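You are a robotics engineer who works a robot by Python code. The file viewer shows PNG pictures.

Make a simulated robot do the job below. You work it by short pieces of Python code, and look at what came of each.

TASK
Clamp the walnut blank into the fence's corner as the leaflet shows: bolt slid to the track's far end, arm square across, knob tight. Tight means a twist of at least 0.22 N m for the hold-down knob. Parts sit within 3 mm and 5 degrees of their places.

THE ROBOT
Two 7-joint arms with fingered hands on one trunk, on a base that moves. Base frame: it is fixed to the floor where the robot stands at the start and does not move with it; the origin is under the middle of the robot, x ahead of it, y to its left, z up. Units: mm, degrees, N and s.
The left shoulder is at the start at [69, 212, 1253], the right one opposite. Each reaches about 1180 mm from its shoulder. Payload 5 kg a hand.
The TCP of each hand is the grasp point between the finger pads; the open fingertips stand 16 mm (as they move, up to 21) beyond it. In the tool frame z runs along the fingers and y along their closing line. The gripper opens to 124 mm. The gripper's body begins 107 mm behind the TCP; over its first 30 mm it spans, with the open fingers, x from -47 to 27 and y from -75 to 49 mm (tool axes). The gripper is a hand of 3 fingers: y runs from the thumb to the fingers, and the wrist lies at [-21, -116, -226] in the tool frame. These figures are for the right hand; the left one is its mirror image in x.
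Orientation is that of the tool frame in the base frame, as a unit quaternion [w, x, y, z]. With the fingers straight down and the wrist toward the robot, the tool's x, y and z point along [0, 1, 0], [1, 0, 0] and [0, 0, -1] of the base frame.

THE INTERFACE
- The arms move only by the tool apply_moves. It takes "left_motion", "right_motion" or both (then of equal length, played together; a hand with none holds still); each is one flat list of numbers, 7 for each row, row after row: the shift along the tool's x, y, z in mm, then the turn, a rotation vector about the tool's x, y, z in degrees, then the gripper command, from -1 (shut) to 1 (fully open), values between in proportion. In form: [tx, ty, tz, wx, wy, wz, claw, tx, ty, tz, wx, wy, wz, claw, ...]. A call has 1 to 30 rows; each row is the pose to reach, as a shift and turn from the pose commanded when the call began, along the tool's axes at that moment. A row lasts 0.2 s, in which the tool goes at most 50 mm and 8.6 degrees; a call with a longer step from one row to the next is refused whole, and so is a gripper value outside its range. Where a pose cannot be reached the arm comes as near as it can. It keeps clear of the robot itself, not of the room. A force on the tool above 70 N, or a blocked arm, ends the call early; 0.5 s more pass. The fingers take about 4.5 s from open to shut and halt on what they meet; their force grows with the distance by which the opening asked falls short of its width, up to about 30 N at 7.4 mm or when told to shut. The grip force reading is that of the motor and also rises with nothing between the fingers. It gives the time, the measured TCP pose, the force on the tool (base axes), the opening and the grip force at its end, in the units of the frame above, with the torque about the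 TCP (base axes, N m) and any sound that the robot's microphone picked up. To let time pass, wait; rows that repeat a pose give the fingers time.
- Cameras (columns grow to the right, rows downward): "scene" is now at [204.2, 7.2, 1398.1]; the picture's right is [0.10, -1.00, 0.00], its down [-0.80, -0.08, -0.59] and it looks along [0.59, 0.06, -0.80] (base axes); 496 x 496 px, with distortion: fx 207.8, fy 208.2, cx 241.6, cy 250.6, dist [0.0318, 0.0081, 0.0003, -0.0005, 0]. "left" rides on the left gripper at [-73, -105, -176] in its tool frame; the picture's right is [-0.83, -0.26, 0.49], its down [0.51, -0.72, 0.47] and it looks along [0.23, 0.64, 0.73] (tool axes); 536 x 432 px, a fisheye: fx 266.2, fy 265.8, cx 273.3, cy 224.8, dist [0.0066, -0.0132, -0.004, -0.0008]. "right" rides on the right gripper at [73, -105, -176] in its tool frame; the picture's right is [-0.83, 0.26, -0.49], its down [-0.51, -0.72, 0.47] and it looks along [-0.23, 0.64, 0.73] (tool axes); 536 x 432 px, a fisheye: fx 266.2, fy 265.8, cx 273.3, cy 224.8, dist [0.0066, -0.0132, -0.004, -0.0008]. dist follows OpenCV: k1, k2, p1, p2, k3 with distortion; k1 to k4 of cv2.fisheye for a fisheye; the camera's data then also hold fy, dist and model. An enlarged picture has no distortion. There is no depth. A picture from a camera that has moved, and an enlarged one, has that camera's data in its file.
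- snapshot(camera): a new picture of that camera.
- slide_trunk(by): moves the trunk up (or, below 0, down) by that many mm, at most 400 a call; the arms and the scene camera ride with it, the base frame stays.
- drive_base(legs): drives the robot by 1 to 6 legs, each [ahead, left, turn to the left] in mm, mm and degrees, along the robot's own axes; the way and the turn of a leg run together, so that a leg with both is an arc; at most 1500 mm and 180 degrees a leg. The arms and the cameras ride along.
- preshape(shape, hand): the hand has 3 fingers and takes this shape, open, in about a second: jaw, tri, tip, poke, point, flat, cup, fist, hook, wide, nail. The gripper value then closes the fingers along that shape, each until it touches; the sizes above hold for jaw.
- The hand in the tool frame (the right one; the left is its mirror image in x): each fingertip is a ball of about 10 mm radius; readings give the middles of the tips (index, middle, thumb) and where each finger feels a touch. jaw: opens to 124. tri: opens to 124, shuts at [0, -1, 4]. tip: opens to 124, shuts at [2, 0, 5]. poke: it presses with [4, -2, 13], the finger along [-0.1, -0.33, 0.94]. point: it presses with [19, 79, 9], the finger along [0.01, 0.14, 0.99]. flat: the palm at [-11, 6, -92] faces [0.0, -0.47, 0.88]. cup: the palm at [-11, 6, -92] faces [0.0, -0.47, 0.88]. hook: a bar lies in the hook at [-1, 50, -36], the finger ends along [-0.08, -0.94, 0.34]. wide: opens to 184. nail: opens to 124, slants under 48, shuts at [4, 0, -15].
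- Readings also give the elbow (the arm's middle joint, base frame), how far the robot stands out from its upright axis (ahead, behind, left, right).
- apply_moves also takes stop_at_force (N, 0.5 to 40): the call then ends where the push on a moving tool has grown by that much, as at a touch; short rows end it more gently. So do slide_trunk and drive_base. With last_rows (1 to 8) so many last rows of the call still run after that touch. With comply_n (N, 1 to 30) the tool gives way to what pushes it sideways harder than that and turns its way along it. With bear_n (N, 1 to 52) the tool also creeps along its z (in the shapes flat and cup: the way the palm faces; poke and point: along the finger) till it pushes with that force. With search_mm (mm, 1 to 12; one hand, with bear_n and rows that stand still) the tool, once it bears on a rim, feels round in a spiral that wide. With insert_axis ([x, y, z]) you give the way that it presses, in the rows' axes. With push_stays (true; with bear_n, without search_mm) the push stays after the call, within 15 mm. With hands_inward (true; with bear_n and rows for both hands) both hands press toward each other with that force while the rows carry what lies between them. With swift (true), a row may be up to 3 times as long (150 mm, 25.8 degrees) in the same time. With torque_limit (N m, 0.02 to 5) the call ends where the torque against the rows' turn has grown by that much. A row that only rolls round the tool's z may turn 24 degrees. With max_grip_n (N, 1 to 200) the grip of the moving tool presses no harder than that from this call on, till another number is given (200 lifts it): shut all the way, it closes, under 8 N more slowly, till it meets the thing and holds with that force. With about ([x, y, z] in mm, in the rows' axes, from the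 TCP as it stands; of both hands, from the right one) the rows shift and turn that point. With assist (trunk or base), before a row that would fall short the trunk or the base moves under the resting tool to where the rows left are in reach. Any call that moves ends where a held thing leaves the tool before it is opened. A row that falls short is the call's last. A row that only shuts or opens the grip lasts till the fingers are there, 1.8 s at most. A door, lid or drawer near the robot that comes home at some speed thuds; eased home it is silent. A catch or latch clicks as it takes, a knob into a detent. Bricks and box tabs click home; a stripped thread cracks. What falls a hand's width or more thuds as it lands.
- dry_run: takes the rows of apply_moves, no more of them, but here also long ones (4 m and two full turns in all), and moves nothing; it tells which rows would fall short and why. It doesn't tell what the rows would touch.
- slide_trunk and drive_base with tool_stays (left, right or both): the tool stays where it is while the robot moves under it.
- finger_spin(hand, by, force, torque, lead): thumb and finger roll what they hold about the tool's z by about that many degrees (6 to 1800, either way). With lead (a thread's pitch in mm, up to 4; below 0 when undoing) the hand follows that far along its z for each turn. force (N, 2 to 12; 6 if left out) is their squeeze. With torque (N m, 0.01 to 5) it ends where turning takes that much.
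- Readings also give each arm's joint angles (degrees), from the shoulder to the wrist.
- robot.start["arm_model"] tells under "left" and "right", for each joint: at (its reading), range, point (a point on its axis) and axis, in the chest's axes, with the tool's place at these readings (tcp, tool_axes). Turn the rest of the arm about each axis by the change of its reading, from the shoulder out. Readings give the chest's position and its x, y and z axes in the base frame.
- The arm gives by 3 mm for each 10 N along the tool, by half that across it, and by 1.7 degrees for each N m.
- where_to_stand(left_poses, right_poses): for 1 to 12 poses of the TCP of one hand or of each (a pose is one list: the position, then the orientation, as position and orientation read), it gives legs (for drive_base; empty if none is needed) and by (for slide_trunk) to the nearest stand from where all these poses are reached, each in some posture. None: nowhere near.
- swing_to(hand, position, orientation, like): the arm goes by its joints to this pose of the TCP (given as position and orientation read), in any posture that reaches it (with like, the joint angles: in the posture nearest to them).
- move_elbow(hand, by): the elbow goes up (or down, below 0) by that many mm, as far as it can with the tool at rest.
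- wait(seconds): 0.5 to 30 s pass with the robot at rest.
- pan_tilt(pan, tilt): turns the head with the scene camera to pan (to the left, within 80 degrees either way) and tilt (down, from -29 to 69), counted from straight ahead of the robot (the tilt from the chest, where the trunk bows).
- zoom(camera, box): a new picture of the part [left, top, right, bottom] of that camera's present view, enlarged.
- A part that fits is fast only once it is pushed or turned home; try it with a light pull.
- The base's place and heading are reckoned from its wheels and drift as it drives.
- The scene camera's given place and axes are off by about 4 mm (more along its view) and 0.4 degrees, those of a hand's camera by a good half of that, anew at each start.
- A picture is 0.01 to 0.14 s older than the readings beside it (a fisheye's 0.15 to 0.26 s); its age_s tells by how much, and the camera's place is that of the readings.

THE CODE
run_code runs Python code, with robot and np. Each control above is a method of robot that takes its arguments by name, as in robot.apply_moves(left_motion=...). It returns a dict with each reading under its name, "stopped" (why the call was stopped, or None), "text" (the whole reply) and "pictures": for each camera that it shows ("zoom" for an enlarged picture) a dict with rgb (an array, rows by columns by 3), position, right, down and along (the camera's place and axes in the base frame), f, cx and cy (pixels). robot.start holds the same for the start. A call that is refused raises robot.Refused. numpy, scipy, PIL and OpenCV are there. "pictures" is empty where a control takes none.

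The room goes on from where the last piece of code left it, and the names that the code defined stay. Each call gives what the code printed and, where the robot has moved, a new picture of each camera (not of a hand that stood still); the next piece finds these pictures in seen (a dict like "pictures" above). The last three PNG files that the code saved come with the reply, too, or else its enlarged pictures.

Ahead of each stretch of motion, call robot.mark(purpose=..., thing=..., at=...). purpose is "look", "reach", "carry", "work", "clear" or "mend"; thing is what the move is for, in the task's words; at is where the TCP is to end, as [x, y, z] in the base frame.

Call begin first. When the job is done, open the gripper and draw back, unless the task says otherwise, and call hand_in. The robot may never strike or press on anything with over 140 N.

Request:
begin()

```text
The code runs in /workdir/runs/start0.
time_s: 0.0
left_position: [572.1, 185.8, 1038.0]
left_orientation: [0.0, 0.707, 0.707, 0.001]
left_force: [0.2, -0.1, -0.1]
left_torque: [-0.03, 0.0, 0.03]
left_opening: 123.6
left_grip_force: 0.0
left_shape: jaw
left_fingertips: [[-9.1, 70.9, 3.8], [16.4, 70.8, 4.8], [0.2, -71.4, 1.6]]
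left_joint angles: [64.7, 43.7, -28.2, 139.5, 41.7, -110.8, 53.0]
left_elbow: [318.1, 528.6, 995.6]
right_position: [520.6, -301.1, 1031.5]
right_orientation: [-0.002, 0.707, 0.707, 0.0]
right_force: [0.0, 0.1, -0.3]
right_torque: [0.03, 0.01, 0.01]
right_opening: 123.8
right_grip_force: 0.1
right_shape: jaw
right_fingertips: [[9.4, 71.0, 4.3], [-16.8, 71.4, 4.8], [0.5, -71.3, 1.6]]
right_joint angles: [42.4, 53.7, -1.3, 143.8, 50.3, -103.4, 42.6]
right_elbow: [182.9, -594.3, 988.7]
trunk travel left (down, up): [-447.0, 117.0]
robot x, y, heading: [-1.9, -0.8, -0.3]
stands out: [667.0, 260.0, 621.0, 693.0]
chest position: [50.5, -0.8, 1262.1]
chest axes: [[0.8988, 0.0, -0.4384], [0.0, 1.0, 0.0], [0.4384, 0.0, 0.8988]]
head pan, tilt: [5.6, 53.6]
at 0 s; pictures: scene, right, left
```

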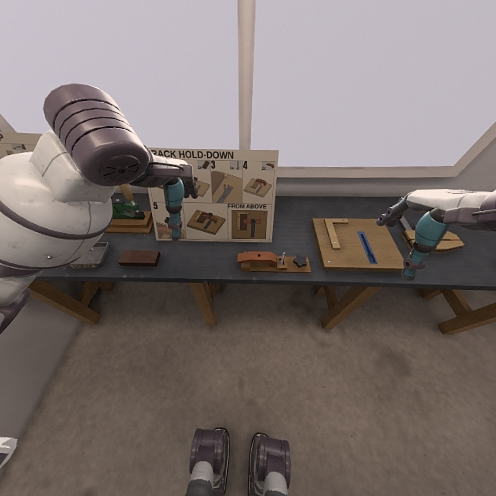

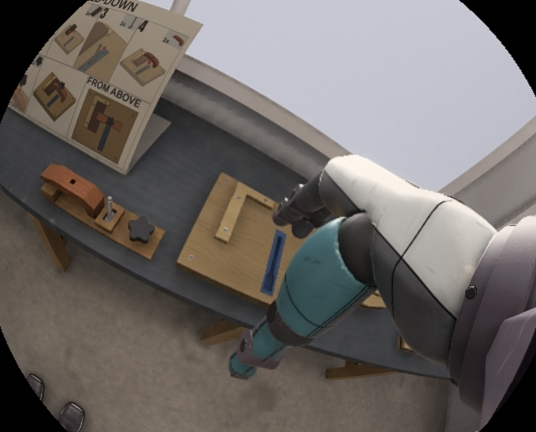

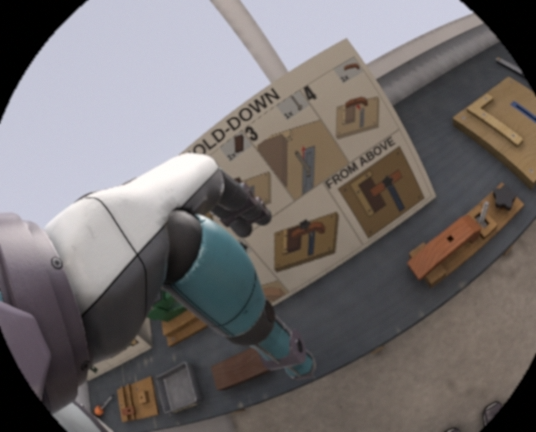

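```python
from PIL import Image
import cv2
def zm(cam, box, name):
    r = robot.zoom(camera=cam, box=box)
    p = r['pictures']['zoom']
    Image.fromarray(p['rgb']).save(name)
    return p
z1=zm('scene',[140,135,290,255],'z1.png')
z2=zm('left',[180,30,440,300],'z2.png')
z3=zm('right',[10,0,200,180],'z3.png')
print({k:(v if k!='rgb' else v.shape) for k,v in z1.items()})
print(robot.start.keys())
print({k:(v if k!='rgb' else v.shape) for k,v in robot.start['pictures']['left'].items()})
print(robot.start['arm_model'])
```

```text
{'position': array([ 204.2,    7.2, 1398.1]), 'right': array([ 0.098 , -0.9952,  0.    ]), 'down': array([-0.8008, -0.0789, -0.5937]), 'along': array([ 0.5908,  0.0582, -0.8047]), 'f': 691.6, 'cx': 335.2, 'cy': 430.6, 'age_s': 0.137, 'rgb': (496, 496, 3)}
dict_keys(['stopped', 'text', 'time_s', 'left_position', 'left_orientation', 'left_force', 'left_torque', 'left_opening', 'left_grip_force', 'left_shape', 'left_fingertips', 'left_joint angles', 'left_elbow', 'right_position', 'right_orientation', 'right_force', 'right_torque', 'right_opening', 'right_grip_force', 'right_shape', 'right_fingertips', 'right_joint angles', 'right_elbow', 'trunk travel left (down, up)', 'robot x, y, heading', 'stands out', 'chest position', 'chest axes', 'head pan, tilt', 'pictures', 'arm_model'])
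{'position': array([ 467. ,  113.5, 1212.4]), 'right': array([-0.2631, -0.8303, -0.4913]), 'down': array([-0.7203,  0.5078, -0.4724]), 'along': array([ 0.6417,  0.2296, -0.7317]), 'f': 266.2, 'cx': 273.3, 'cy': 224.8, 'fy': 265.8, 'dist': array([ 0.0066, -0.0132, -0.004 , -0.0008]), 'model': 'fisheye', 'age_s': 0.189, 'rgb': (432, 536, 3)}
{'left': {'at': [64.66, 43.67, -28.18, 139.48, 41.71, -110.77, 53.02], 'range': [[-66.0, 170.0], [-23.0, 147.0], [-147.0, 147.0], [2.0, 144.0], [-164.0, 164.0], [-115.0, 115.0], [-172.0, 172.0]], 'point': [[20.0, 127.9, 0.0], [20.0, 211.7, 0.0], [113.8, 310.8, -44.4], [356.8, 529.8, -124.5], [381.9, 431.1, -20.2], [363.8, 206.8, 178.7], [412.8, 206.8, 153.7]], 'axis': [[0.0, -1.0, 0.0], [0.428, 0.0, 0.9038], [-0.6537, -0.6906, 0.3095], [0.3481, -0.6376, -0.6873], [0.0604, 0.7468, -0.6623], [-0.3626, -0.6017, -0.7116], [-0.891, -0.0001, 0.4541]], 'slides': [False, False, False, False, False, False, False], 'tcp': [566.7, 185.5, 26.7], 'tool_axes': [[-0.0002, 1.0, -0.0001], [0.8988, 0.0002, 0.4383], [0.4383, 0.0, -0.8988]]}, 'right': {'at': [42.41, 53.72, -1.27, 143.81, 50.28, -103.36, 42.62], 'range': [[-66.0, 170.0], [-23.0, 147.0], [-147.0, 147.0], [2.0, 144.0], [-164.0, 164.0], [-115.0, 115.0], [-172.0, 172.0]], 'point': [[20.0, -128.0, 0.0], [20.0, -211.7, 0.0], [77.3, -327.4, -62.7], [237.8, -596.9, -185.3], [285.1, -520.6, -70.4], [321.4, -322.9, 152.7], [370.4, -322.8, 127.5]], 'axis': [[0.0, -1.0, 0.0], [-0.7384, 0.0, -0.6744], [0.399, -0.8062, -0.4369], [-0.5271, -0.5915, 0.6101], [0.1209, 0.6584, 0.7429], [0.3101, -0.736, 0.6018], [0.8895, 0.0012, -0.457]], 'slides': [False, False, False, False, False, False, False], 'tcp': [523.8, -301.2, 0.1], 'tool_axes': [[-0.001, 1.0, 0.0007], [0.9003, 0.0006, 0.4354], [0.4354, 0.0011, -0.9003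]]}}
at 0 s; pictures: z1.png, z2.png, z3.png
```

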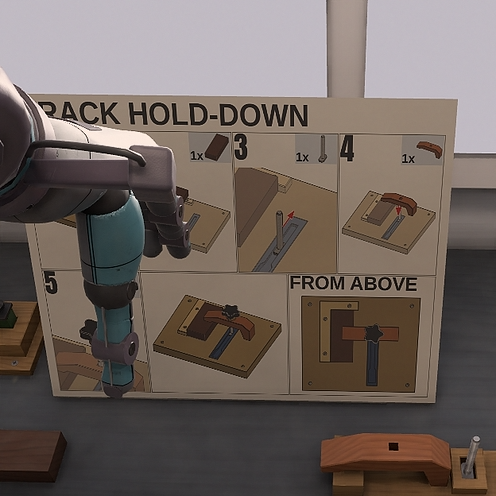

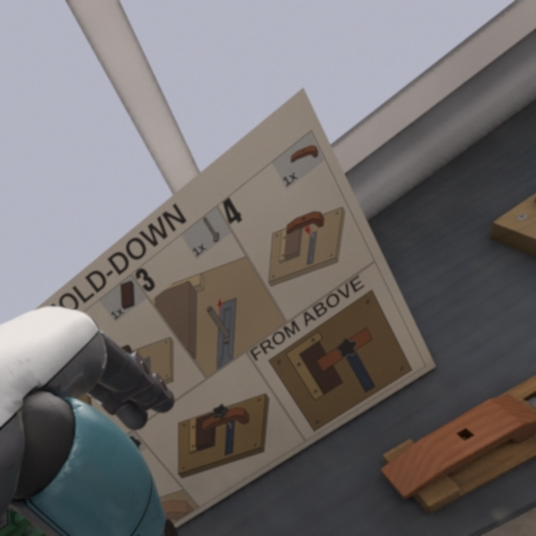

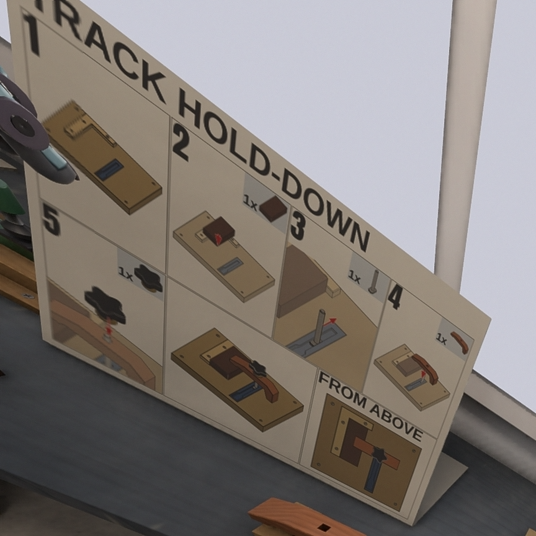

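```python
z1=zm('scene',[222,198,274,246],'z1.png')
z2=zm('scene',[205,155,250,205],'z2.png')
z3=zm('scene',[180,200,230,245],'z3.png')
```

```text
at 0 s; pictures: z1.png, z2.png, z3.png
```

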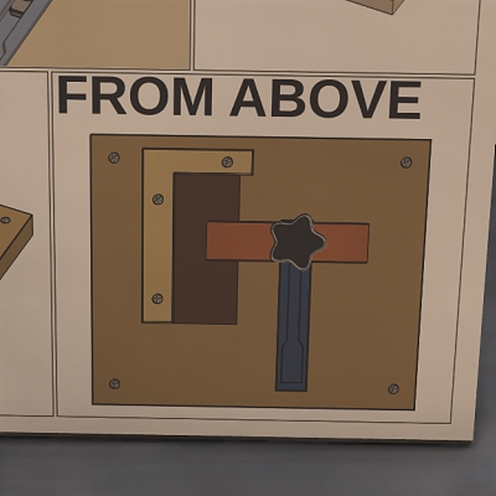

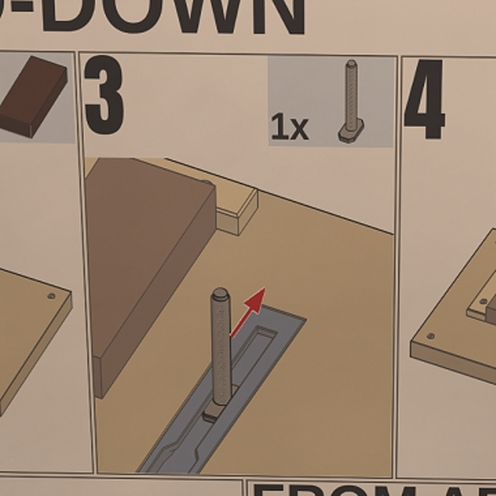

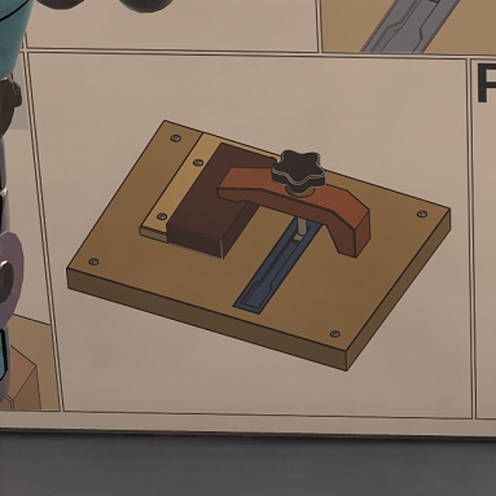

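```python
za=zm('scene',[232,225,315,295],'z1.png')
zb=zm('scene',[305,195,415,290],'z2.png')
zc=zm('scene',[100,225,180,290],'z3.png')
```

```text
at 0 s; pictures: z1.png, z2.png, z3.png
```

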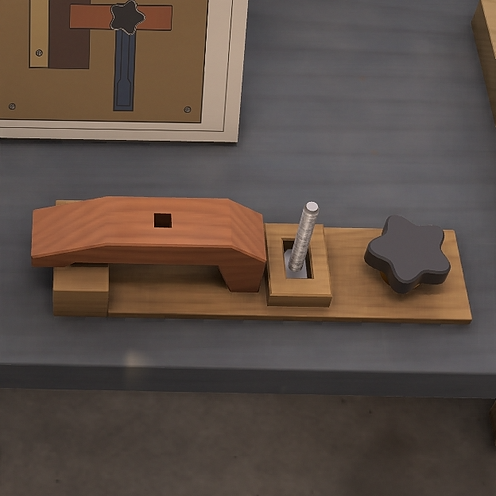

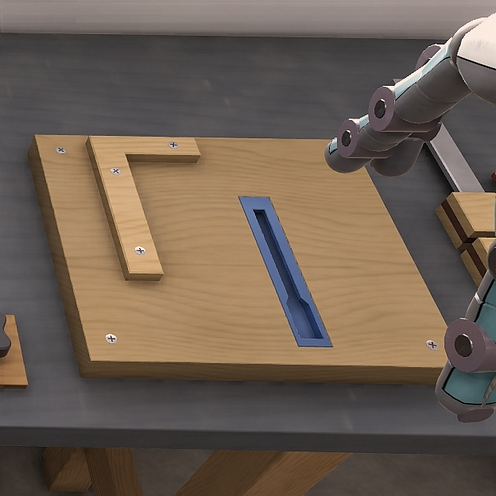

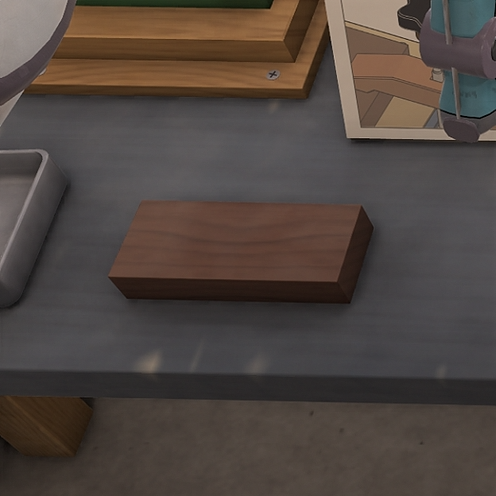

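```python
ra=zm('right',[30,140,175,275],'z1.png')
rb=zm('right',[170,160,320,310],'z2.png')
lc=zm('left',[195,320,295,410],'z3.png')
```

```text
at 0 s; pictures: z1.png, z2.png, z3.png
```

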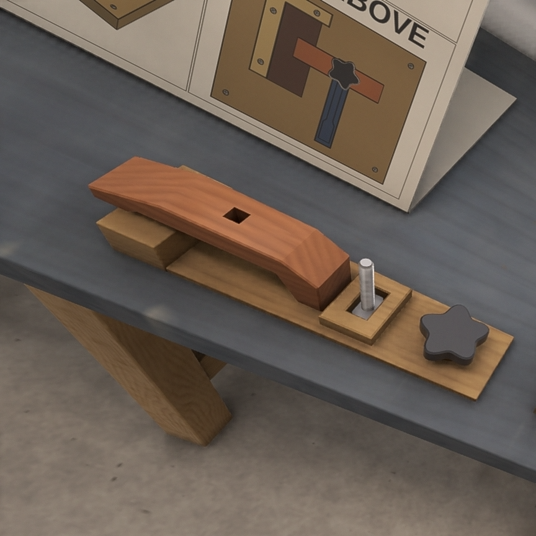

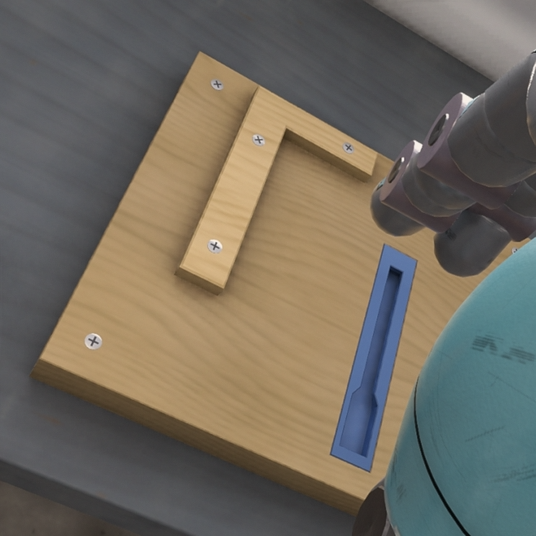

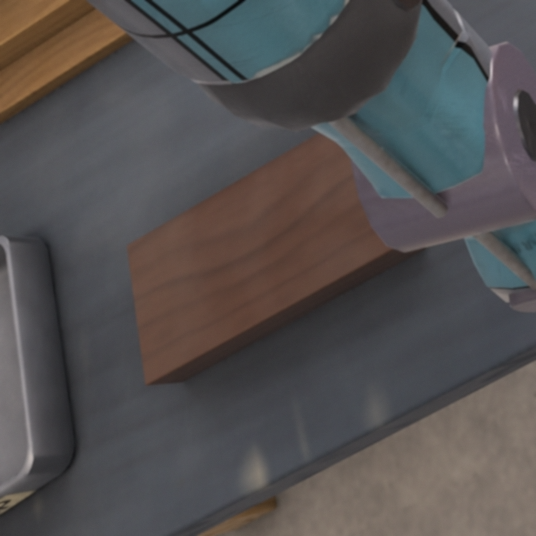

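```python
np.set_printoptions(precision=1, suppress=True, linewidth=160)
def ray(p,uv):
    u,v=uv
    if p.get('model')=='fisheye':
        K=np.array([[p['f'],0,p['cx']],[0,p['fy'],p['cy']],[0,0,1]])
        x,y=cv2.fisheye.undistortPoints(np.array([[[u,v]]],float),K,np.array(p['dist']))[0,0]
    elif 'dist' in p:
        K=np.array([[p['f'],0,p['cx']],[0,p['fy'],p['cy']],[0,0,1]])
        x,y=cv2.undistortPoints(np.array([[[u,v]]],float),K,np.array(p['dist']))[0,0]
    else:
        x=(u-p['cx'])/p['f']; y=(v-p['cy'])/p['f']
    d=np.array(p['along'])+x*np.array(p['right'])+y*np.array(p['down'])
    return np.array(p['position'],float), d/np.linalg.norm(d)
def tri(*obs):
    A=np.zeros((3,3));b=np.zeros(3);rs=[]
    for p,uv in obs:
        o,d=ray(p,uv);M=np.eye(3)-np.outer(d,d);A+=M;b+=M@o;rs.append((o,M))
    X=np.linalg.solve(A,b)
    return X,[round(float(np.linalg.norm(M@(X-o))),1) for o,M in rs]
def onz(p,uv,z):
    o,d=ray(p,uv);return o+d*(z-o[2])/d[2]
def proj(p,X):
    d=np.array(X,float)-p['position']
    z=d@p['along']
    return np.array([p['cx']+p['f']*(d@p['right'])/z,p['cy']+p['f']*(d@p['down'])/z])
for n,a,b in [('screwFL',(61,150),(217,85)),('screwNL',(111,339),(93,341)),('f1',(116,171),(258,140)),('f2',(140,251),(215,246)),('f3',(174,145),(348,148)),
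  ('trackFL',(239,197),(384,244)),('trackFR',(269,197),(417,261)),('trackNL',(298,346),(331,454)),('trackNR',(332,347),(371,472)),('fence in',(124,153),(286,128)),('boardFL',(35,135),(200,52)),('boardNL',(89,361),(39,359))]:
    print(n,*tri((zb,a),(rb,b)))
for n,a,b in [('bolt top',(312,207),(366,263)),('hole',(163,220),(236,215)),('knob',(408,248),(453,332)),('trayNR',(471,320),(477,396)),('trayFR',(455,229),(514,338)),('nose N',(31,258),(89,186)),('nose F',(33,209),(136,156)),('holdNR',(331,296),(372,337))]:
    print(n,*tri((za,a),(ra,b)))
for n,a,b in [('blank FL',(140,201),(128,246)),('blank NL',(108,277),(145,384)),('blank NLb',(127,298),(183,381))]:
    print(n,*tri((zc,a),(lc,b)))
```

```text
screwFL [ 790.8 -228.7  821.5] [2.4, 2.4]
screwNL [ 605.2 -241.1  825. ] [1.0, 1.0]
f1 [ 758.6 -264.   834.4] [2.3, 2.3]
f2 [ 679.  -269.7  834.7] [1.5, 1.5]
f3 [ 791.1 -314.2  835.4] [2.5, 2.5]
trackFL [ 745.  -357.9  829.6] [2.2, 2.2]
trackFR [ 746.6 -380.8  830.2] [2.2, 2.2]
trackNL [ 607.9 -366.9  831.2] [0.9, 0.9]
trackNR [ 609.2 -389.9  831.7] [0.8, 0.8]
fence in [ 784.2 -275.9  829. ] [2.8, 2.8]
boardFL [ 808.8 -210.1  819.1] [2.3, 2.3]
boardNL [ 587.3 -224.7  821.5] [1.2, 1.2]
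bolt top [598.9 -89.3 863. ] [1.2, 1.2]
hole [593.7 -11.9 847.7] [1.1, 1.1]
knob [ 602.9 -148.1  826.3] [1.5, 1.5]
trayNR [ 576.6 -185.4  802.7] [0.3, 0.3]
trayFR [ 633.1 -181.8  805.4] [1.9, 1.9]
nose N [574.5  58.  830.1] [0.6, 0.6]
nose F [605.4  60.2 831.6] [1.3, 1.3]
holdNR [ 577.4 -107.3  812.6] [0.5, 0.5]
blank FL [591.1 452.2 817.9] [2.1, 2.1]
blank NL [542.1 448.1 818.5] [1.3, 1.3]
blank NLb [541.5 446.4 798.9] [1.8, 1.8]
at 0 s; pictures: none, as the robot has not moved
```

```python
s_b=zm('scene',[272,245,314,280],'z1.png')
r_b=zm('right',[92,188,168,262],'z2.png')
l_b=zm('left',[465,172,530,245],'z3.png')
for p in (s_b,r_b,l_b): print({k:(v if k!='rgb' else v.shape) for k,v in p.items()})
```

```text
{'position': array([ 204.2,    7.2, 1398.1]), 'right': array([ 0.1, -1. ,  0. ]), 'down': array([-0.8, -0.1, -0.6]), 'along': array([ 0.6,  0.1, -0.8]), 'f': 2464.4, 'cx': -360.1, 'cy': 107.2, 'age_s': 0.137, 'rgb': (496, 496, 3)}
{'position': array([ 418. , -229.5, 1208. ]), 'right': array([ 0.3, -0.8,  0.5]), 'down': array([-0.7, -0.5, -0.5]), 'along': array([ 0.6, -0.2, -0.7]), 'f': 1338.0, 'cx': 1093.7, 'cy': 266.8, 'age_s': 0.178, 'rgb': (536, 536, 3)}
{'position': array([ 467. ,  113.5, 1212.4]), 'right': array([-0.3, -0.8, -0.5]), 'down': array([-0.7,  0.5, -0.5]), 'along': array([ 0.6,  0.2, -0.7]), 'f': 849.5, 'cx': -747.5, 'cy': 350.7, 'age_s': 0.189, 'rgb': (536, 536, 3)}
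at 0 s; pictures: z1.png, z2.png, z3.png
```

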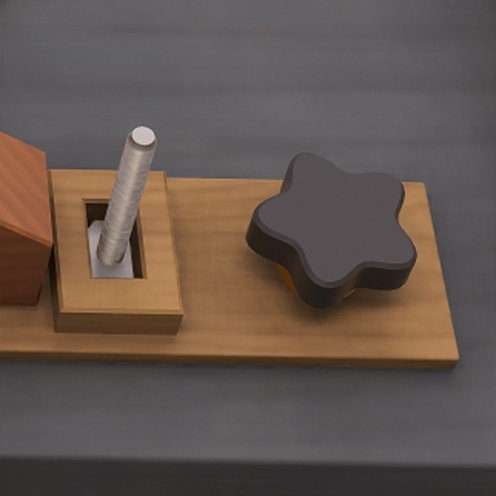

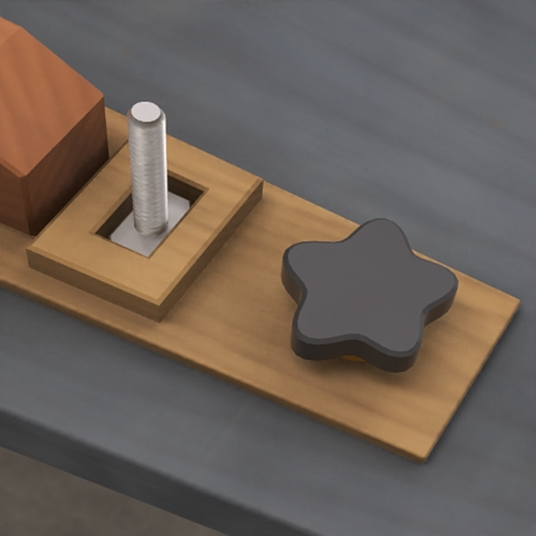

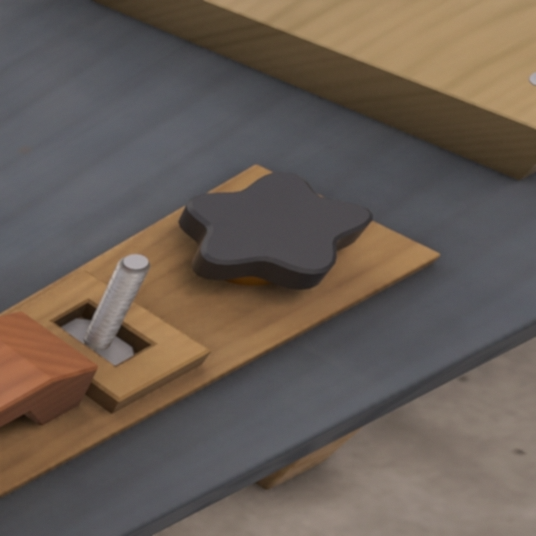

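```python
r_t=zm('right',[240,226,310,300],'z1.png')
q=zm('scene',[240,158,280,202],'z2.png')
q=zm('right',[0,0,110,125],'z3.png')
```

```text
at 0 s; pictures: z1.png, z2.png, z3.png
```

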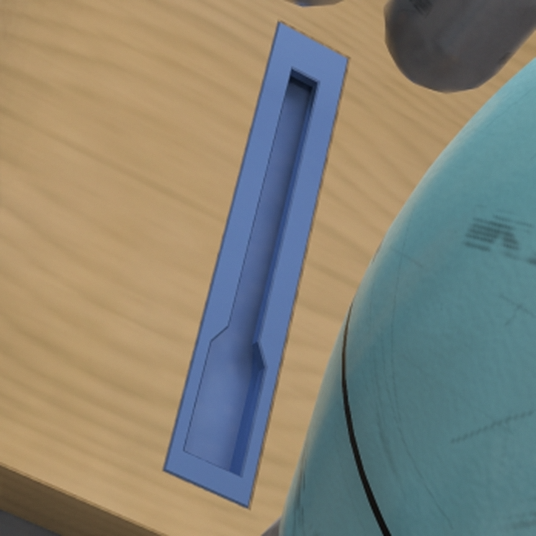

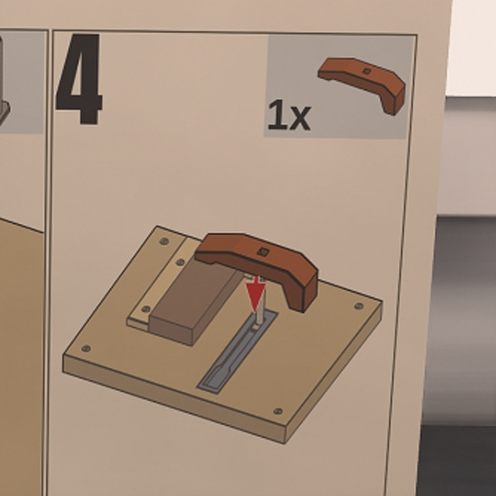

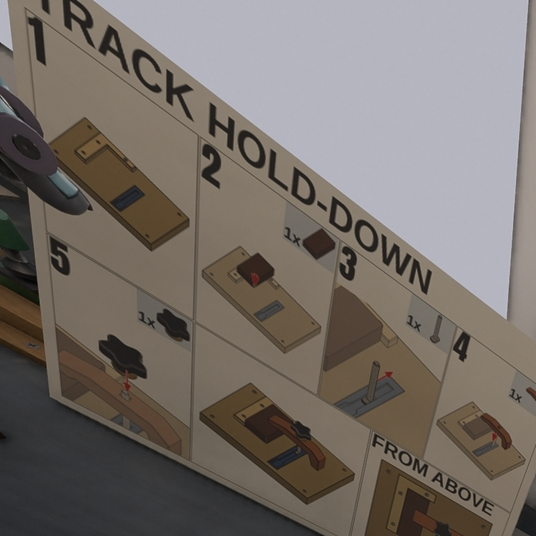

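```python
s_j=zm('scene',[308,205,388,280],'z1.png')
r_j=zm('right',[172,168,285,275],'z2.png')
l_j=zm('left',[445,70,536,195],'z3.png')
```

```text
at 0 s; pictures: z1.png, z2.png, z3.png
```

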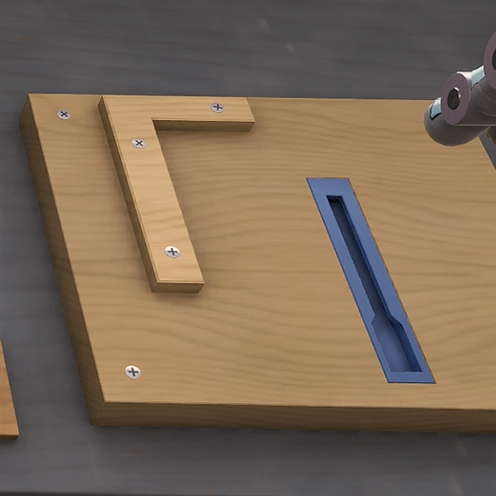

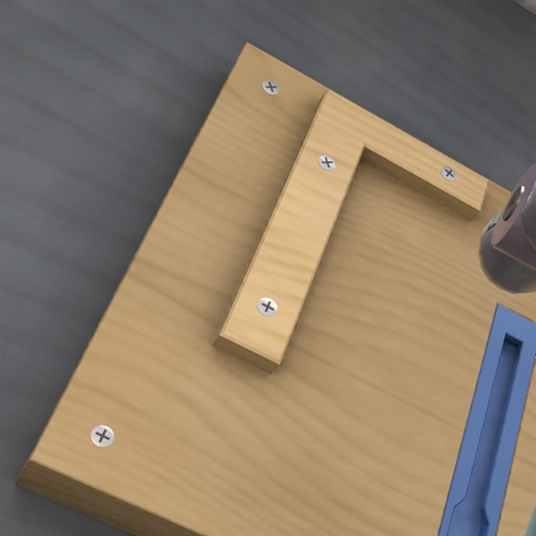

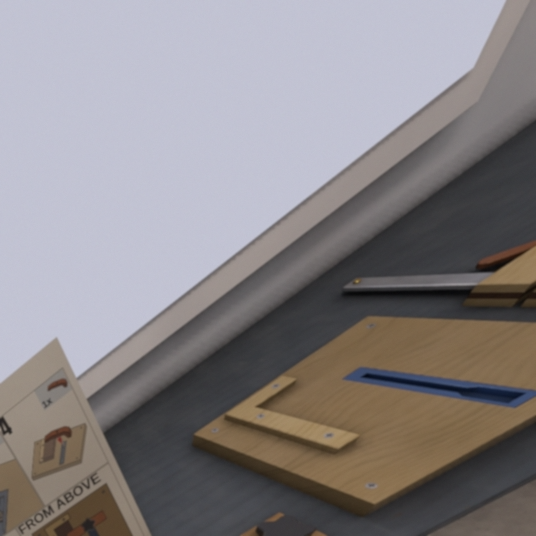

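```python
s_a=zm('scene',[234,240,282,280],'z1.png')
r_a=zm('right',[36,155,112,228],'z2.png')
l_a=zm('left',[402,205,488,290],'z3.png')
```

```text
at 0 s; pictures: z1.png, z2.png, z3.png
```

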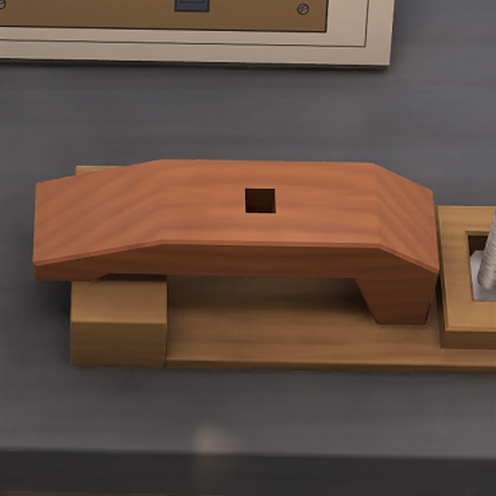

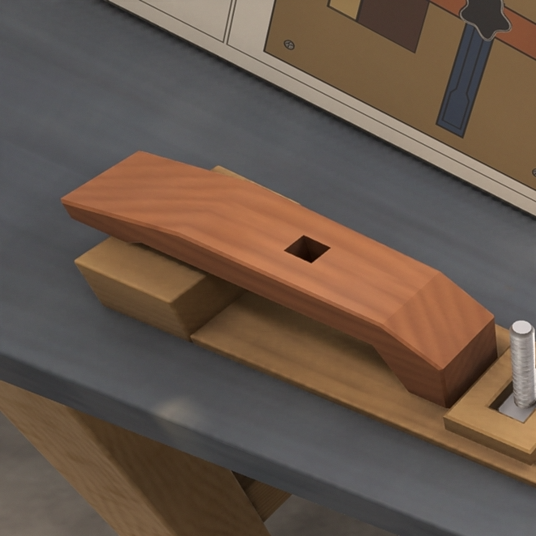

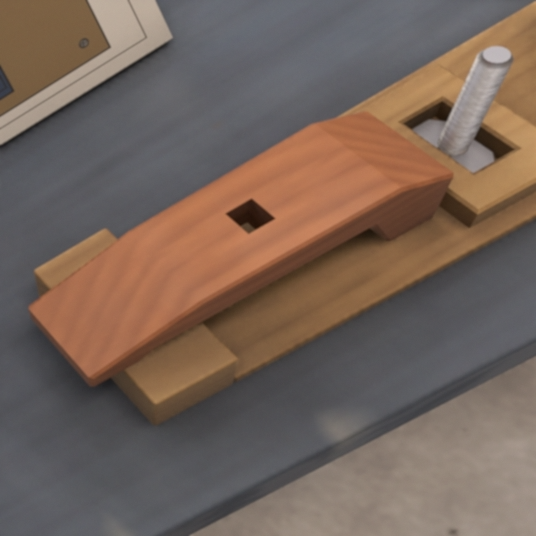

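```python
s_w=zm('scene',[114,236,164,280],'z1.png')
s_t=zm('scene',[346,226,388,268],'z2.png')
l_w=zm('left',[206,335,280,400],'z3.png')
```

```text
at 0 s; pictures: z1.png, z2.png, z3.png
```

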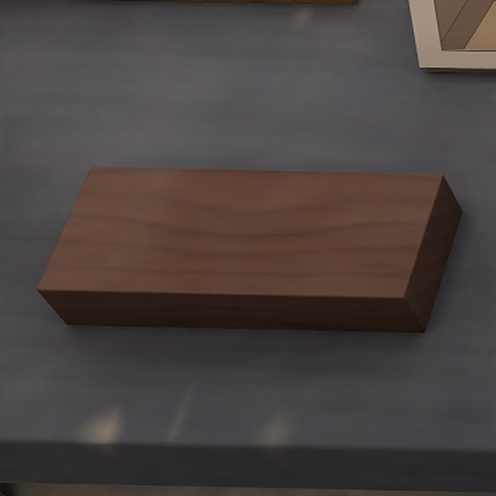

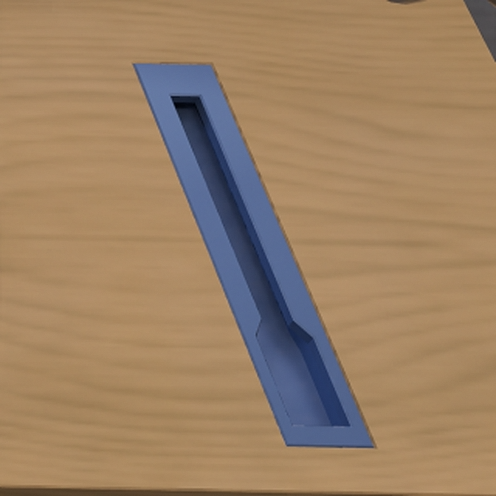

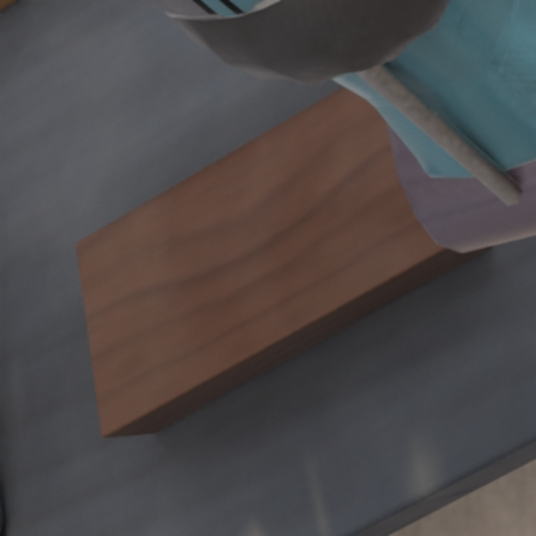

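```python
from scipy.spatial.transform import Rotation as Rot
from scipy.optimize import least_squares
OBS=[]  # (name, cam, pic, uv, sigma)
def ob(name,cam,pic,uv,s=1.2): OBS.append((name,cam,pic,np.array(uv,float),s))
def obs(cam,pic,d,s=1.2):
    for k,v in d.items(): ob(k,cam,pic,v,s)
obs('scene',s_j,dict(sFL=(64,114),sNL=(133,372),f1=(139,143),f2=(172.5,252),f3=(218,107),bFL=(28,94),bNL=(106,402),bNLb=(93,424),fin=(152,120),fNL=(157,283),fNR=(204,283),fNRb=(198,292),fE=(255,122),fEb=(250,131)))
obs('right',r_j,dict(sFL=(271,87),sNL=(102.5,436),f1=(327,162),f2=(267.5,306.5),f3=(449,173),bFL=(247,42),bNL=(29,459),bNLb=(17,484),fin=(364,146),fNL=(220,334),fNR=(280,363),fNRb=(274,373),fE=(481,209),fEb=(472,220)))
obs('left',l_j,dict(sFL=(215,430),sNL=(372,485),f1=(261,415.5),f2=(329,435),f3=(276,385),bFL=(193,437),bNL=(372,505),sFR=(371,326),tFL=(343,379),tFR=(360,367),tNL=(517,406)),1.0)
obs('scene',s_t,dict(tFL=(133,64),tFR=(213,64),tNL=(287,446),tNR=(375,447),slFL=(170,96),slFR=(201,96),eNL=(291,425),eNR=(350,426),eFL=(257,336),eFR=(313,338),kL=(261,319),kR=(294,322)))
obs('right',r_t,dict(tFL=(279,21),tFR=(348,58),tNL=(164,470),tNR=(249,507),slFL=(291,68),slFR=(320,82),eNL=(184,451),eNR=(242,477),eFL=(211,341),eFR=(267,363),kL=(229,325),kR=(259,341)))
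obs('scene',s_b,dict(bolt=(143,135.5),trNR=(458,359),trFR=(425,182),hNR=(182,314),hNL=(57,313),hFR=(166,171),pFL=(83,199),pNL=(89,278),pNR=(146,278.5)))
obs('right',r_b,dict(bolt=(146,111),trNR=(427,457),trFR=(520,300),hNR=(161,305),hNL=(28,249),hFR=(263,181),pNL=(94,233),pNR=(149,257),pFR=(209,189)))
obs('left',l_b,dict(bolt=(135.5,262),trNR=(439,254),trFR=(256,164),hNR=(208,353),hNL=(115,402),pNR=(153,344),pNL=(115,366),pFR=(87,299)))
obs('scene',s_a,dict(aFL=(245,188),aFR=(275,188.5),aNL=(245,213),aNR=(275.5,213),noseN=(33,263),noseF=(36,183),heelN=(438,272),heelF=(433,190),heelNb=(426,324),heelNbi=(377,323),leaf=(389,65),supN=(71,321),supNR=(166,323),supF=(77,166),supNb=(71,364)))
obs('right',r_a,dict(aFL=(304,235),aFR=(330.5,247),aNL=(284,251),aNR=(311,263),noseN=(62,201),noseF=(138,151),heelN=(441,369),heelF=(494,316),heelNb=(446,407),heelNbi=(409,391),supN=(75,262),supNR=(169,303),supF=(217,166),bolt=(521.5,327)))
obs('left',l_a,dict(aFL=(226,214),aFR=(252,198),aNL=(249,233.5),aNR=(275,218),noseN=(89,379),noseF=(29,307),heelN=(452,176),heelF=(366,112),heelNbi=(389,239),leaf=(172,37),supN=(153,403),supNR=(237,359),supF=(35,270),supNb=(156,423),bolt=(497,55),pFL=(402,122),pFR=(443,98),pNR=(519,148),pNL=(474,174)))
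obs('scene',s_w,dict(wFL=(90,167),wNL=(37,290),wNLb=(69,324),wFR=(443,175),wNR=(404,297),wNRb=(425,332),wFRb=(463,210)))
obs('left',l_w,dict(wFL=(76,245),wNL=(103,436),wNLb=(157,432)))
LEVEL=[['sFL','sNL','sFR'],['bFL','bNL','fNRb','fEb','tFL','tFR','tNL','tNR','slFL','slFR','eNL','eNR','eFL','eFR','kL','kR','sNL'],['f1','f2','f3','fin','fNL','fNR','fE'],
 ['trNR','trFR'],['hNR','hNL','hFR','pFL','pNL','pNR','pFR'],['wFL','wNL','wFR','wNR'],['wNLb','wNRb','wFRb','bNLb','supNb'],['supN','supNR','supF']]
VERT=[('wNL','wNLb'),('wNR','wNRb'),('wFR','wFRb'),('bNL','bNLb'),('fNR','fNRb'),('fE','fEb'),('supN','supNb')]
CAMS=['scene','right','left']
CAL={c:np.zeros(6) for c in CAMS}
KNOWN=[]  # (name, axis, value, sigma)
def corr(cam,p,c=None):
    c=CAL[cam] if c is None else c
    R=np.array([p['right'],p['down'],p['along']]).T
    R2=R@Rot.from_rotvec(np.radians(c[3:])).as_matrix()
    q=dict(p); q['position']=np.array(p['position'])+R@c[:3]; q['right'],q['down'],q['along']=R2.T
    return q
PT={}
def bundle(verbose=True):
    names=sorted({o[0] for o in OBS}); idx={n:i for i,n in enumerate(names)}
    X0=[]
    for n in names:
        if n in PT: X0.append(PT[n]); continue
        oo=[o for o in OBS if o[0]==n]
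        X0.append(onz(oo[0][2],oo[0][3],820))
    x0=np.r_[np.concatenate([CAL[c] for c in CAMS]),np.ravel(X0)]
    def res(x):
        C={c:x[6*i:6*i+6] for i,c in enumerate(CAMS)}; X=x[18:].reshape(-1,3); r=[]; cache={}
        for n,cam,p,uv,s in OBS:
            if id(p) not in cache: cache[id(p)]=corr(cam,p,C[cam])
            r+=list((proj(cache[id(p)],X[idx[n]])-uv)/s)
        r+=list(C['scene']/[2.5,2.5,4,.25,.25,.25])+list(C['right']/[1.4,1.4,2.2,.14,.14,.14])+list(C['left']/[1.4,1.4,2.2,.14,.14,.14])
        for g in LEVEL:
            z=np.array([X[idx[n],2] for n in g if n in idx]); r+=list((z-z.mean())/0.3)
        for a,b in VERT: r+=list((X[idx[a],:2]-X[idx[b],:2])/0.3)
        for n,ax,v,s in KNOWN: r.append((X[idx[n],ax]-v)/s)
        return np.array(r)
    sol=least_squares(res,x0)
    for i,c in enumerate(CAMS): CAL[c]=sol.x[6*i:6*i+6]
    cov=np.linalg.inv(sol.jac.T@sol.jac); sd=np.sqrt(np.diag(cov))[18:].reshape(-1,3)
    for n in names: PT[n]=sol.x[18:].reshape(-1,3)[idx[n]]
    print('rms',np.sqrt(np.mean(sol.fun**2)))
    for c in CAMS: print(c,[round(float(v),2) for v in CAL[c]])
    for k,o in enumerate(OBS):
        e=sol.fun[2*k:2*k+2]
        if np.linalg.norm(e)>2.2: print('  big',o[0],o[1],e*o[4])
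    if verbose:
        for n in names: print(n,PT[n],sd[idx[n]])
bundle()
```

```text
rms 0.5854809019288291
scene [-0.63, 0.19, 2.61, -0.26, -0.02, 0.16]
right [0.06, 0.44, -1.04, -0.02, -0.0, -0.06]
left [-0.17, -0.42, 0.4, -0.05, -0.16, 0.08]
  big bFL left [ 1.1 -2.8]
  big bNL left [ 2.9 -0.8]
aFL [597.5  -5.7 843.8] [1.9 1.2 2.9]
aFR [598.2 -14.9 844.1] [1.9 1.1 2.9]
aNL [588.3  -6.4 843.6] [1.8 1.1 2.9]
aNR [589.  -15.5 843.8] [1.8 1.1 2.9]
bFL [ 809.1 -209.1  815.1] [3.1 1.7 3.1]
bNL [ 588.6 -225.4  815. ] [1.9 1.6 3.1]
bNLb [ 588.5 -225.7  792.5] [1.9 1.6 3.2]
bolt [598.9 -88.1 859.4] [1.8 1.1 2.7]
eFL [ 651.6 -374.3  815.3] [2.2 2.4 3.1]
eFR [ 653.4 -390.5  815.2] [2.3 2.5 3.1]
eNL [ 621.3 -376.4  815.2] [2.1 2.4 3.1]
eNR [ 622.5 -392.8  815.2] [2.1 2.5 3.1]
f1 [ 764.1 -265.6  824.7] [2.8 1.9 3.1]
f2 [ 683.4 -271.5  824.7] [2.4 1.9 3.1]
f3 [ 798.2 -317.   824.7] [3.1 2.2 3.1]
fE [ 789.3 -337.3  824.6] [3.  2.2 3.1]
fEb [ 789.3 -337.4  815.3] [3.  2.2 3.1]
fNL [ 661.7 -260.2  824.6] [2.3 1.8 3.1]
fNR [ 664.1 -285.5  824.5] [2.3 1.9 3.1]
fNRb [ 664.2 -285.7  815.3] [2.3 1.9 3.1]
fin [ 783.9 -276.4  824.7] [3.  1.9 3.1]
hFR [ 624.1 -103.6  808.2] [2.  1.2 3. ]
hNL [574.  -72.5 807.7] [1.8 1.2 3. ]
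hNR [ 576.5 -106.7  807.9] [1.8 1.2 3. ]
heelF [612.7 -65.8 829.4] [1.9 1.2 3. ]
heelN [581.8 -67.5 828.8] [1.8 1.1 3. ]
heelNb [580.5 -67.8 800.3] [1.9 1.2 3.2]
heelNbi [580.6 -52.4 798.1] [1.8 1.2 3.2]
kL [ 658.2 -377.4  815.2] [2.3 2.4 3.1]
kR [ 658.2 -386.6  815.2] [2.3 2.5 3.1]
leaf [690.5 -55.3 795.4] [2.5 1.3 3.5]
noseF [603.2  61.  829.8] [1.9 1.3 3. ]
noseN [573.1  58.9 828.4] [1.8 1.3 3. ]
pFL [611.8 -80.  808.3] [1.9 1.2 3. ]
pFR [613.  -95.  808.3] [1.9 1.2 3. ]
pNL [585.6 -81.7 808.2] [1.8 1.2 3. ]
pNR [586.7 -96.7 808.4] [1.8 1.2 3. ]
sFL [ 793.4 -228.9  815.3] [3.  1.7 3.1]
sFR [ 809.3 -453.1  815.3] [3.6 3.4 3.1]
sNL [ 608.  -242.4  815.3] [2.  1.7 3.1]
slFL [ 742.  -371.   815.2] [2.7 2.4 3.1]
slFR [ 743.  -380.6  815.2] [2.7 2.5 3.1]
supF [618.8  49.6 818.9] [2.  1.3 3. ]
supN [559.4  45.5 818.6] [1.7 1.3 3. ]
supNR [561.3  15.9 818.7] [1.7 1.2 3. ]
supNb [559.3  45.3 792.5] [1.7 1.3 3.2]
tFL [ 754.5 -362.9  815.2] [2.8 2.4 3.1]
tFR [ 756.6 -387.   815.2] [2.8 2.5 3.1]
tNL [ 614.1 -373.2  815.4] [2.  2.4 3.1]
tNR [ 616.1 -397.3  815.2] [2.1 2.5 3.1]
trFR [ 635.9 -181.4  796.4] [2.1 1.4 3.1]
trNR [ 576.4 -185.7  796.3] [1.8 1.4 3.1]
wFL [592.5 455.4 814.3] [2.  3.5 3.1]
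wFR [601.  334.2 814.2] [2.  2.7 3.1]
wFRb [601.1 334.2 792.6] [2.  2.8 3.2]
wNL [543.  451.2 814.3] [1.8 3.5 3.1]
wNLb [543.  451.1 792.4] [1.8 3.5 3.2]
wNR [551.5 330.7 814.2] [1.8 2.7 3.1]
wNRb [551.5 330.8 792.5] [1.8 2.7 3.2]
at 0 s; pictures: none, as the robot has not moved
```

```python
from scipy.spatial.transform import Slerp
from scipy.ndimage import gaussian_filter1d
S=dict(robot.start)
def upd(r,show=None):
    S.update({k:v for k,v in r.items() if k!='pictures'})
    if show:
        for h in ([show] if isinstance(show,str) else show):
            R=Rq(S[h+'_orientation']); e=(R*R0.inv()).as_euler('ZYX',degrees=True)
            print(h,'t',S['time_s'],'pos',np.array(S[h+'_position']),'ypr',e,'F',np.array(S[h+'_force']),'T',[float(v) for v in S[h+'_torque']],'open',S[h+'_opening'],'grip',S[h+'_grip_force'],'tips',np.array(S[h+'_fingertips']).tolist(),'stopped',r.get('stopped'))
            for k in r:
                if k not in robot.start and (k.startswith(h) or not k.startswith(('left','right'))): print('   ',k,r[k])
    return r
def Rq(q): return Rot.from_quat([q[1],q[2],q[3],q[0]])
def qR(R): x,y,z,w=R.as_quat(); return [w,x,y,z]
R0=Rot.from_matrix(np.array([[0,1,0],[1,0,0],[0,0,-1]]).T)
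def Ryaw(yaw,tilt=0): return Rot.from_euler('z',yaw,degrees=True)*R0*Rot.from_euler('x',tilt,degrees=True)
def pose(h): return np.array(S[h+'_position'],float),Rq(S[h+'_orientation'])
G={'left':1.0,'right':1.0}
def gv(op): return float(np.clip(op/62-1,-1,1))
def path(h,wps,n=None,vmax=42,wmax=7.5,blend=25,start=None):
    """wps: (pos,R or None,g or None); smooth path with rounded corners and eased ends"""
    p0,Ra=pose(h) if start is None else start
    P=[p0];Rs=[Ra];Gs=[G[h]]
    for p,R,g in wps:
        P.append(np.array(p,float));Rs.append(Rs[-1] if R is None else R);Gs.append(Gs[-1] if g is None else g)
    P=np.array(P)
    L=[max(np.linalg.norm(P[i+1]-P[i])/vmax,np.degrees((Rs[i].inv()*Rs[i+1]).magnitude())/wmax,1e-3) for i in range(len(wps))]
    s=np.r_[0,np.cumsum(L)];N=600;ss=np.linspace(0,s[-1],N)
    D=np.c_[np.array([np.interp(ss,s,P[:,k]) for k in range(3)]).T,np.degrees((Ra.inv()*Slerp(s,Rot.concatenate(Rs))(ss)).as_rotvec()),np.interp(ss,s,Gs)]
    if len(wps)>1 and blend>0:
        sg=blend/vmax/s[-1]*N/2
        E=np.r_[2*D[0]-D[:0:-1],D,2*D[-1]-D[-2::-1]]
        D=gaussian_filter1d(E,sg,axis=0)[N-1:2*N-1]
    if n is None: n=int(np.ceil(s[-1]))+2
    w=np.minimum(1,np.minimum(np.arange(1,n+1),np.arange(n,0,-1))/3); t=np.cumsum(w)/w.sum()
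    Q=np.array([np.interp(t*s[-1],ss,D[:,k]) for k in range(7)]).T
    Q[:,:3]=Ra.inv().apply(Q[:,:3]-p0); Q[:,6]=np.clip(Q[:,6],-1,1)
    return Q
def flat(Q): return [round(float(v),3) for v in np.ravel(Q)]
def go(h,wps,n=None,vmax=42,wmax=7.5,blend=25,**kw):
    Q=path(h,wps,n,vmax,wmax,blend)
    r=robot.apply_moves(**{h+'_motion':flat(Q)},**kw); G[h]=float(Q[-1,6])
    return upd(r,h)
def rows(h,Q,**kw):
    Q=np.array(Q,float).reshape(-1,7)
    r=robot.apply_moves(**{h+'_motion':flat(Q)},**kw); G[h]=float(Q[-1,6])
    return upd(r,h)
def mark(p,t,at): robot.mark(purpose=p,thing=t,at=[float(v) for v in at])
YAW=4.15
U=np.array([np.cos(np.radians(YAW)),np.sin(np.radians(YAW)),0]);V=np.array([-U[1],U[0],0]);Z=np.array([0,0,1.])
def PQ(p,R): return [float(v) for v in list(p)+qR(R)]
print(robot.where_to_stand(left_poses=[PQ([572,393,818],Ryaw(YAW)),PQ([726,-331,840],Ryaw(YAW-90)),PQ([726,-331,900],Ryaw(YAW-90)),PQ([593,-10,845],Ryaw(YAW))],
   right_poses=[PQ([599,-88,860],Ryaw(YAW)),PQ([593,-10,845],Ryaw(YAW)),PQ([637,-383,865],Ryaw(YAW)),PQ([738,-376,865],Ryaw(YAW)),PQ([604,-148,825],Ryaw(YAW))])['text'])
Q=path('left',[([572,393,900],Ryaw(YAW),None),([572,393,818],None,None),([572,393,920],None,None),([575,0,920],Ryaw(YAW-50),None),([715,-331,900],Ryaw(YAW-90),None),([726,-331,840],None,None)],n=30)
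print(robot.dry_run(left_motion=flat(Q))['text'])
sc=robot.start['pictures']['scene']
for n,uv in dict(leafBL=(156,240),leafBR=(272,243),tinNR=(98,266),tinFR=(110,244),viseNR=(149,234)).items(): print(n,onz(corr('scene',sc),uv,794))
```

```text
legs: [[75.0, -75.0, 0.0]]
by: 0.0
every row is in reach
left fingertips at the last pose, as now bent (base frame): [[722.0, -403.0, 836.0], [747.0, -401.0, 835.0], [720.0, -260.0, 838.0]]
leafBL [661.5 371.8 794. ]
leafBR [688.2 -56.8 794. ]
tinNR [534.2 524.5 794. ]
tinFR [627.6 529.  794. ]
viseNR [687.4 407.6 794. ]
at 0 s; pictures: scene
```

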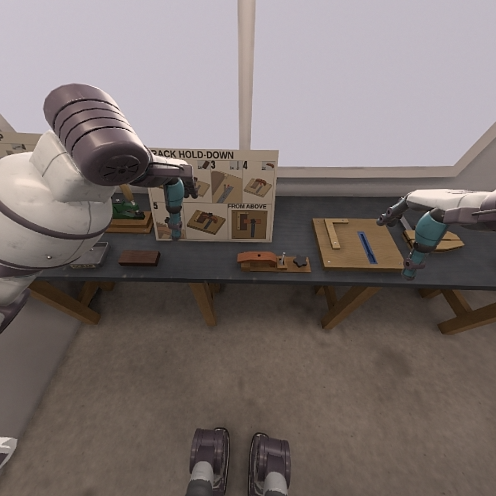

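```python
Q=path('right',[([599,-88,900],Ryaw(YAW),None),([599,-88,850],None,None),([599,-88,920],None,None),([637,-383,900],None,None),([637,-383,855],None,None),([738,-376,855],None,None),([738,-376,930],None,None),([593,-10,930],None,None),([593,-10,840],None,None),([604,-148,825],None,None)],n=30)
print(robot.dry_run(right_motion=flat(Q))['text'])
for p,y in [([572,393,818],YAW),([726,-331,840],YAW-90),([726,-331,900],YAW-90),([700,-345,835],YAW-90)]:
    print(p,robot.where_to_stand(left_poses=[PQ(p,Ryaw(y))])['text'])
for p,y in [([599,-88,850],YAW),([593,-10,840],YAW),([738,-376,855],YAW)]:
    print(p,robot.where_to_stand(right_poses=[PQ(p,Ryaw(y))])['text'])
P0=robot.start['pictures']
print(tri((corr('scene',P0['scene']),(279,150)),(corr('left',P0['left']),(346,39)),(corr('right',P0['right']),(203,24))))
```

```text
every row is in reach
right fingertips at the last pose, as now bent (base frame): [[675.0, -134.0, 822.0], [678.0, -159.0, 821.0], [533.0, -154.0, 824.0]]
[572, 393, 818] legs: []
by: 0.0
[726, -331, 840] legs: [[75.0, -75.0, 0.0]]
by: 0.0
[726, -331, 900] legs: [[75.0, 0.0, 0.0]]
by: 0.0
[700, -345, 835] legs: [[75.0, -75.0, 0.0]]
by: 0.0
[599, -88, 850] legs: []
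by: 0.0
[593, -10, 840] legs: []
by: 0.0
[738, -376, 855] legs: []
by: 0.0
(array([ 842.6,  -43.9, 1057.6]), [1.5, 1.1, 0.7])
at 0 s; pictures: scene
```

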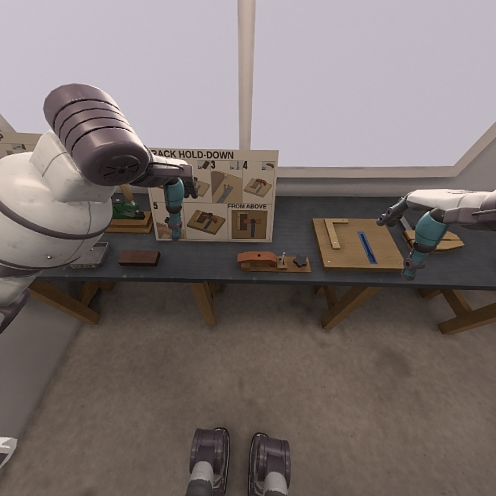

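```python
wc=(PT['wFL']+PT['wFR']+PT['wNL']+PT['wNR'])/4
print(wc)
tgt=wc-2*V; tgt[2]=875
mark('reach','walnut blank',[tgt[0],tgt[1],818])
r=go('left',[(tgt+[-3,-12,45],Ryaw(YAW),gv(84)),(tgt,None,gv(80))])
print(r['text'])
```

```text
[572.  392.9 814.2]
left t 2.3 pos [572.4 391.6 875.2] ypr [4.1 0.2 0. ] F [0.1 0.5 1.4] T [0.01, 0.03, -0.03] open 82.2 grip 0.1 tips [[-8.6, 50.7, 5.3], [14.9, 48.6, 5.4], [0.1, -49.8, 3.7]] stopped None
    left joints allow a turn about the tool's z of [220.0, -60.0]
time_s: 2.3
left_position: [572.4, 391.6, 875.2]
left_orientation: [-0.001, 0.682, 0.732, -0.001]
left_force: [0.1, 0.5, 1.4]
left_torque: [0.01, 0.03, -0.03]
left_opening: 82.2
left_grip_force: 0.1
left_shape: jaw
left_fingertips: [[-8.6, 50.7, 5.3], [14.9, 48.6, 5.4], [0.1, -49.8, 3.7]]
left_joint angles: [31.3, 78.6, -21.5, 129.3, 41.2, -61.5, 55.7]
left_elbow: [110.8, 682.0, 1147.9]
right_position: [520.4, -301.0, 1031.7]
right_orientation: [-0.002, 0.707, 0.707, 0.0]
right_force: [-0.2, 0.0, 0.4]
right_torque: [0.0, 0.0, -0.03]
right_opening: 123.8
right_grip_force: 0.1
right_shape: jaw
right_fingertips: [[9.4, 71.0, 4.3], [-16.8, 71.4, 4.8], [0.5, -71.3, 1.6]]
right_joint angles: [42.3, 53.7, -1.3, 143.8, 50.2, -103.3, 42.6]
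right_elbow: [182.9, -594.3, 988.7]
left joints allow a turn about the tool's z of: [220.0, -60.0]
trunk travel left (down, up): [-447.0, 117.0]
robot x, y, heading: [-1.9, -0.8, -0.3]
stands out: [661.0, 260.0, 768.0, 693.0]
chest position: [50.2, -0.7, 1262.4]
chest axes: [[0.8991, 0.0, -0.4378], [0.0, 1.0, -0.0001], [0.4378, 0.0001, 0.8991]]
head pan, tilt: [5.6, 53.6]
at 2 s; pictures: scene, left
```

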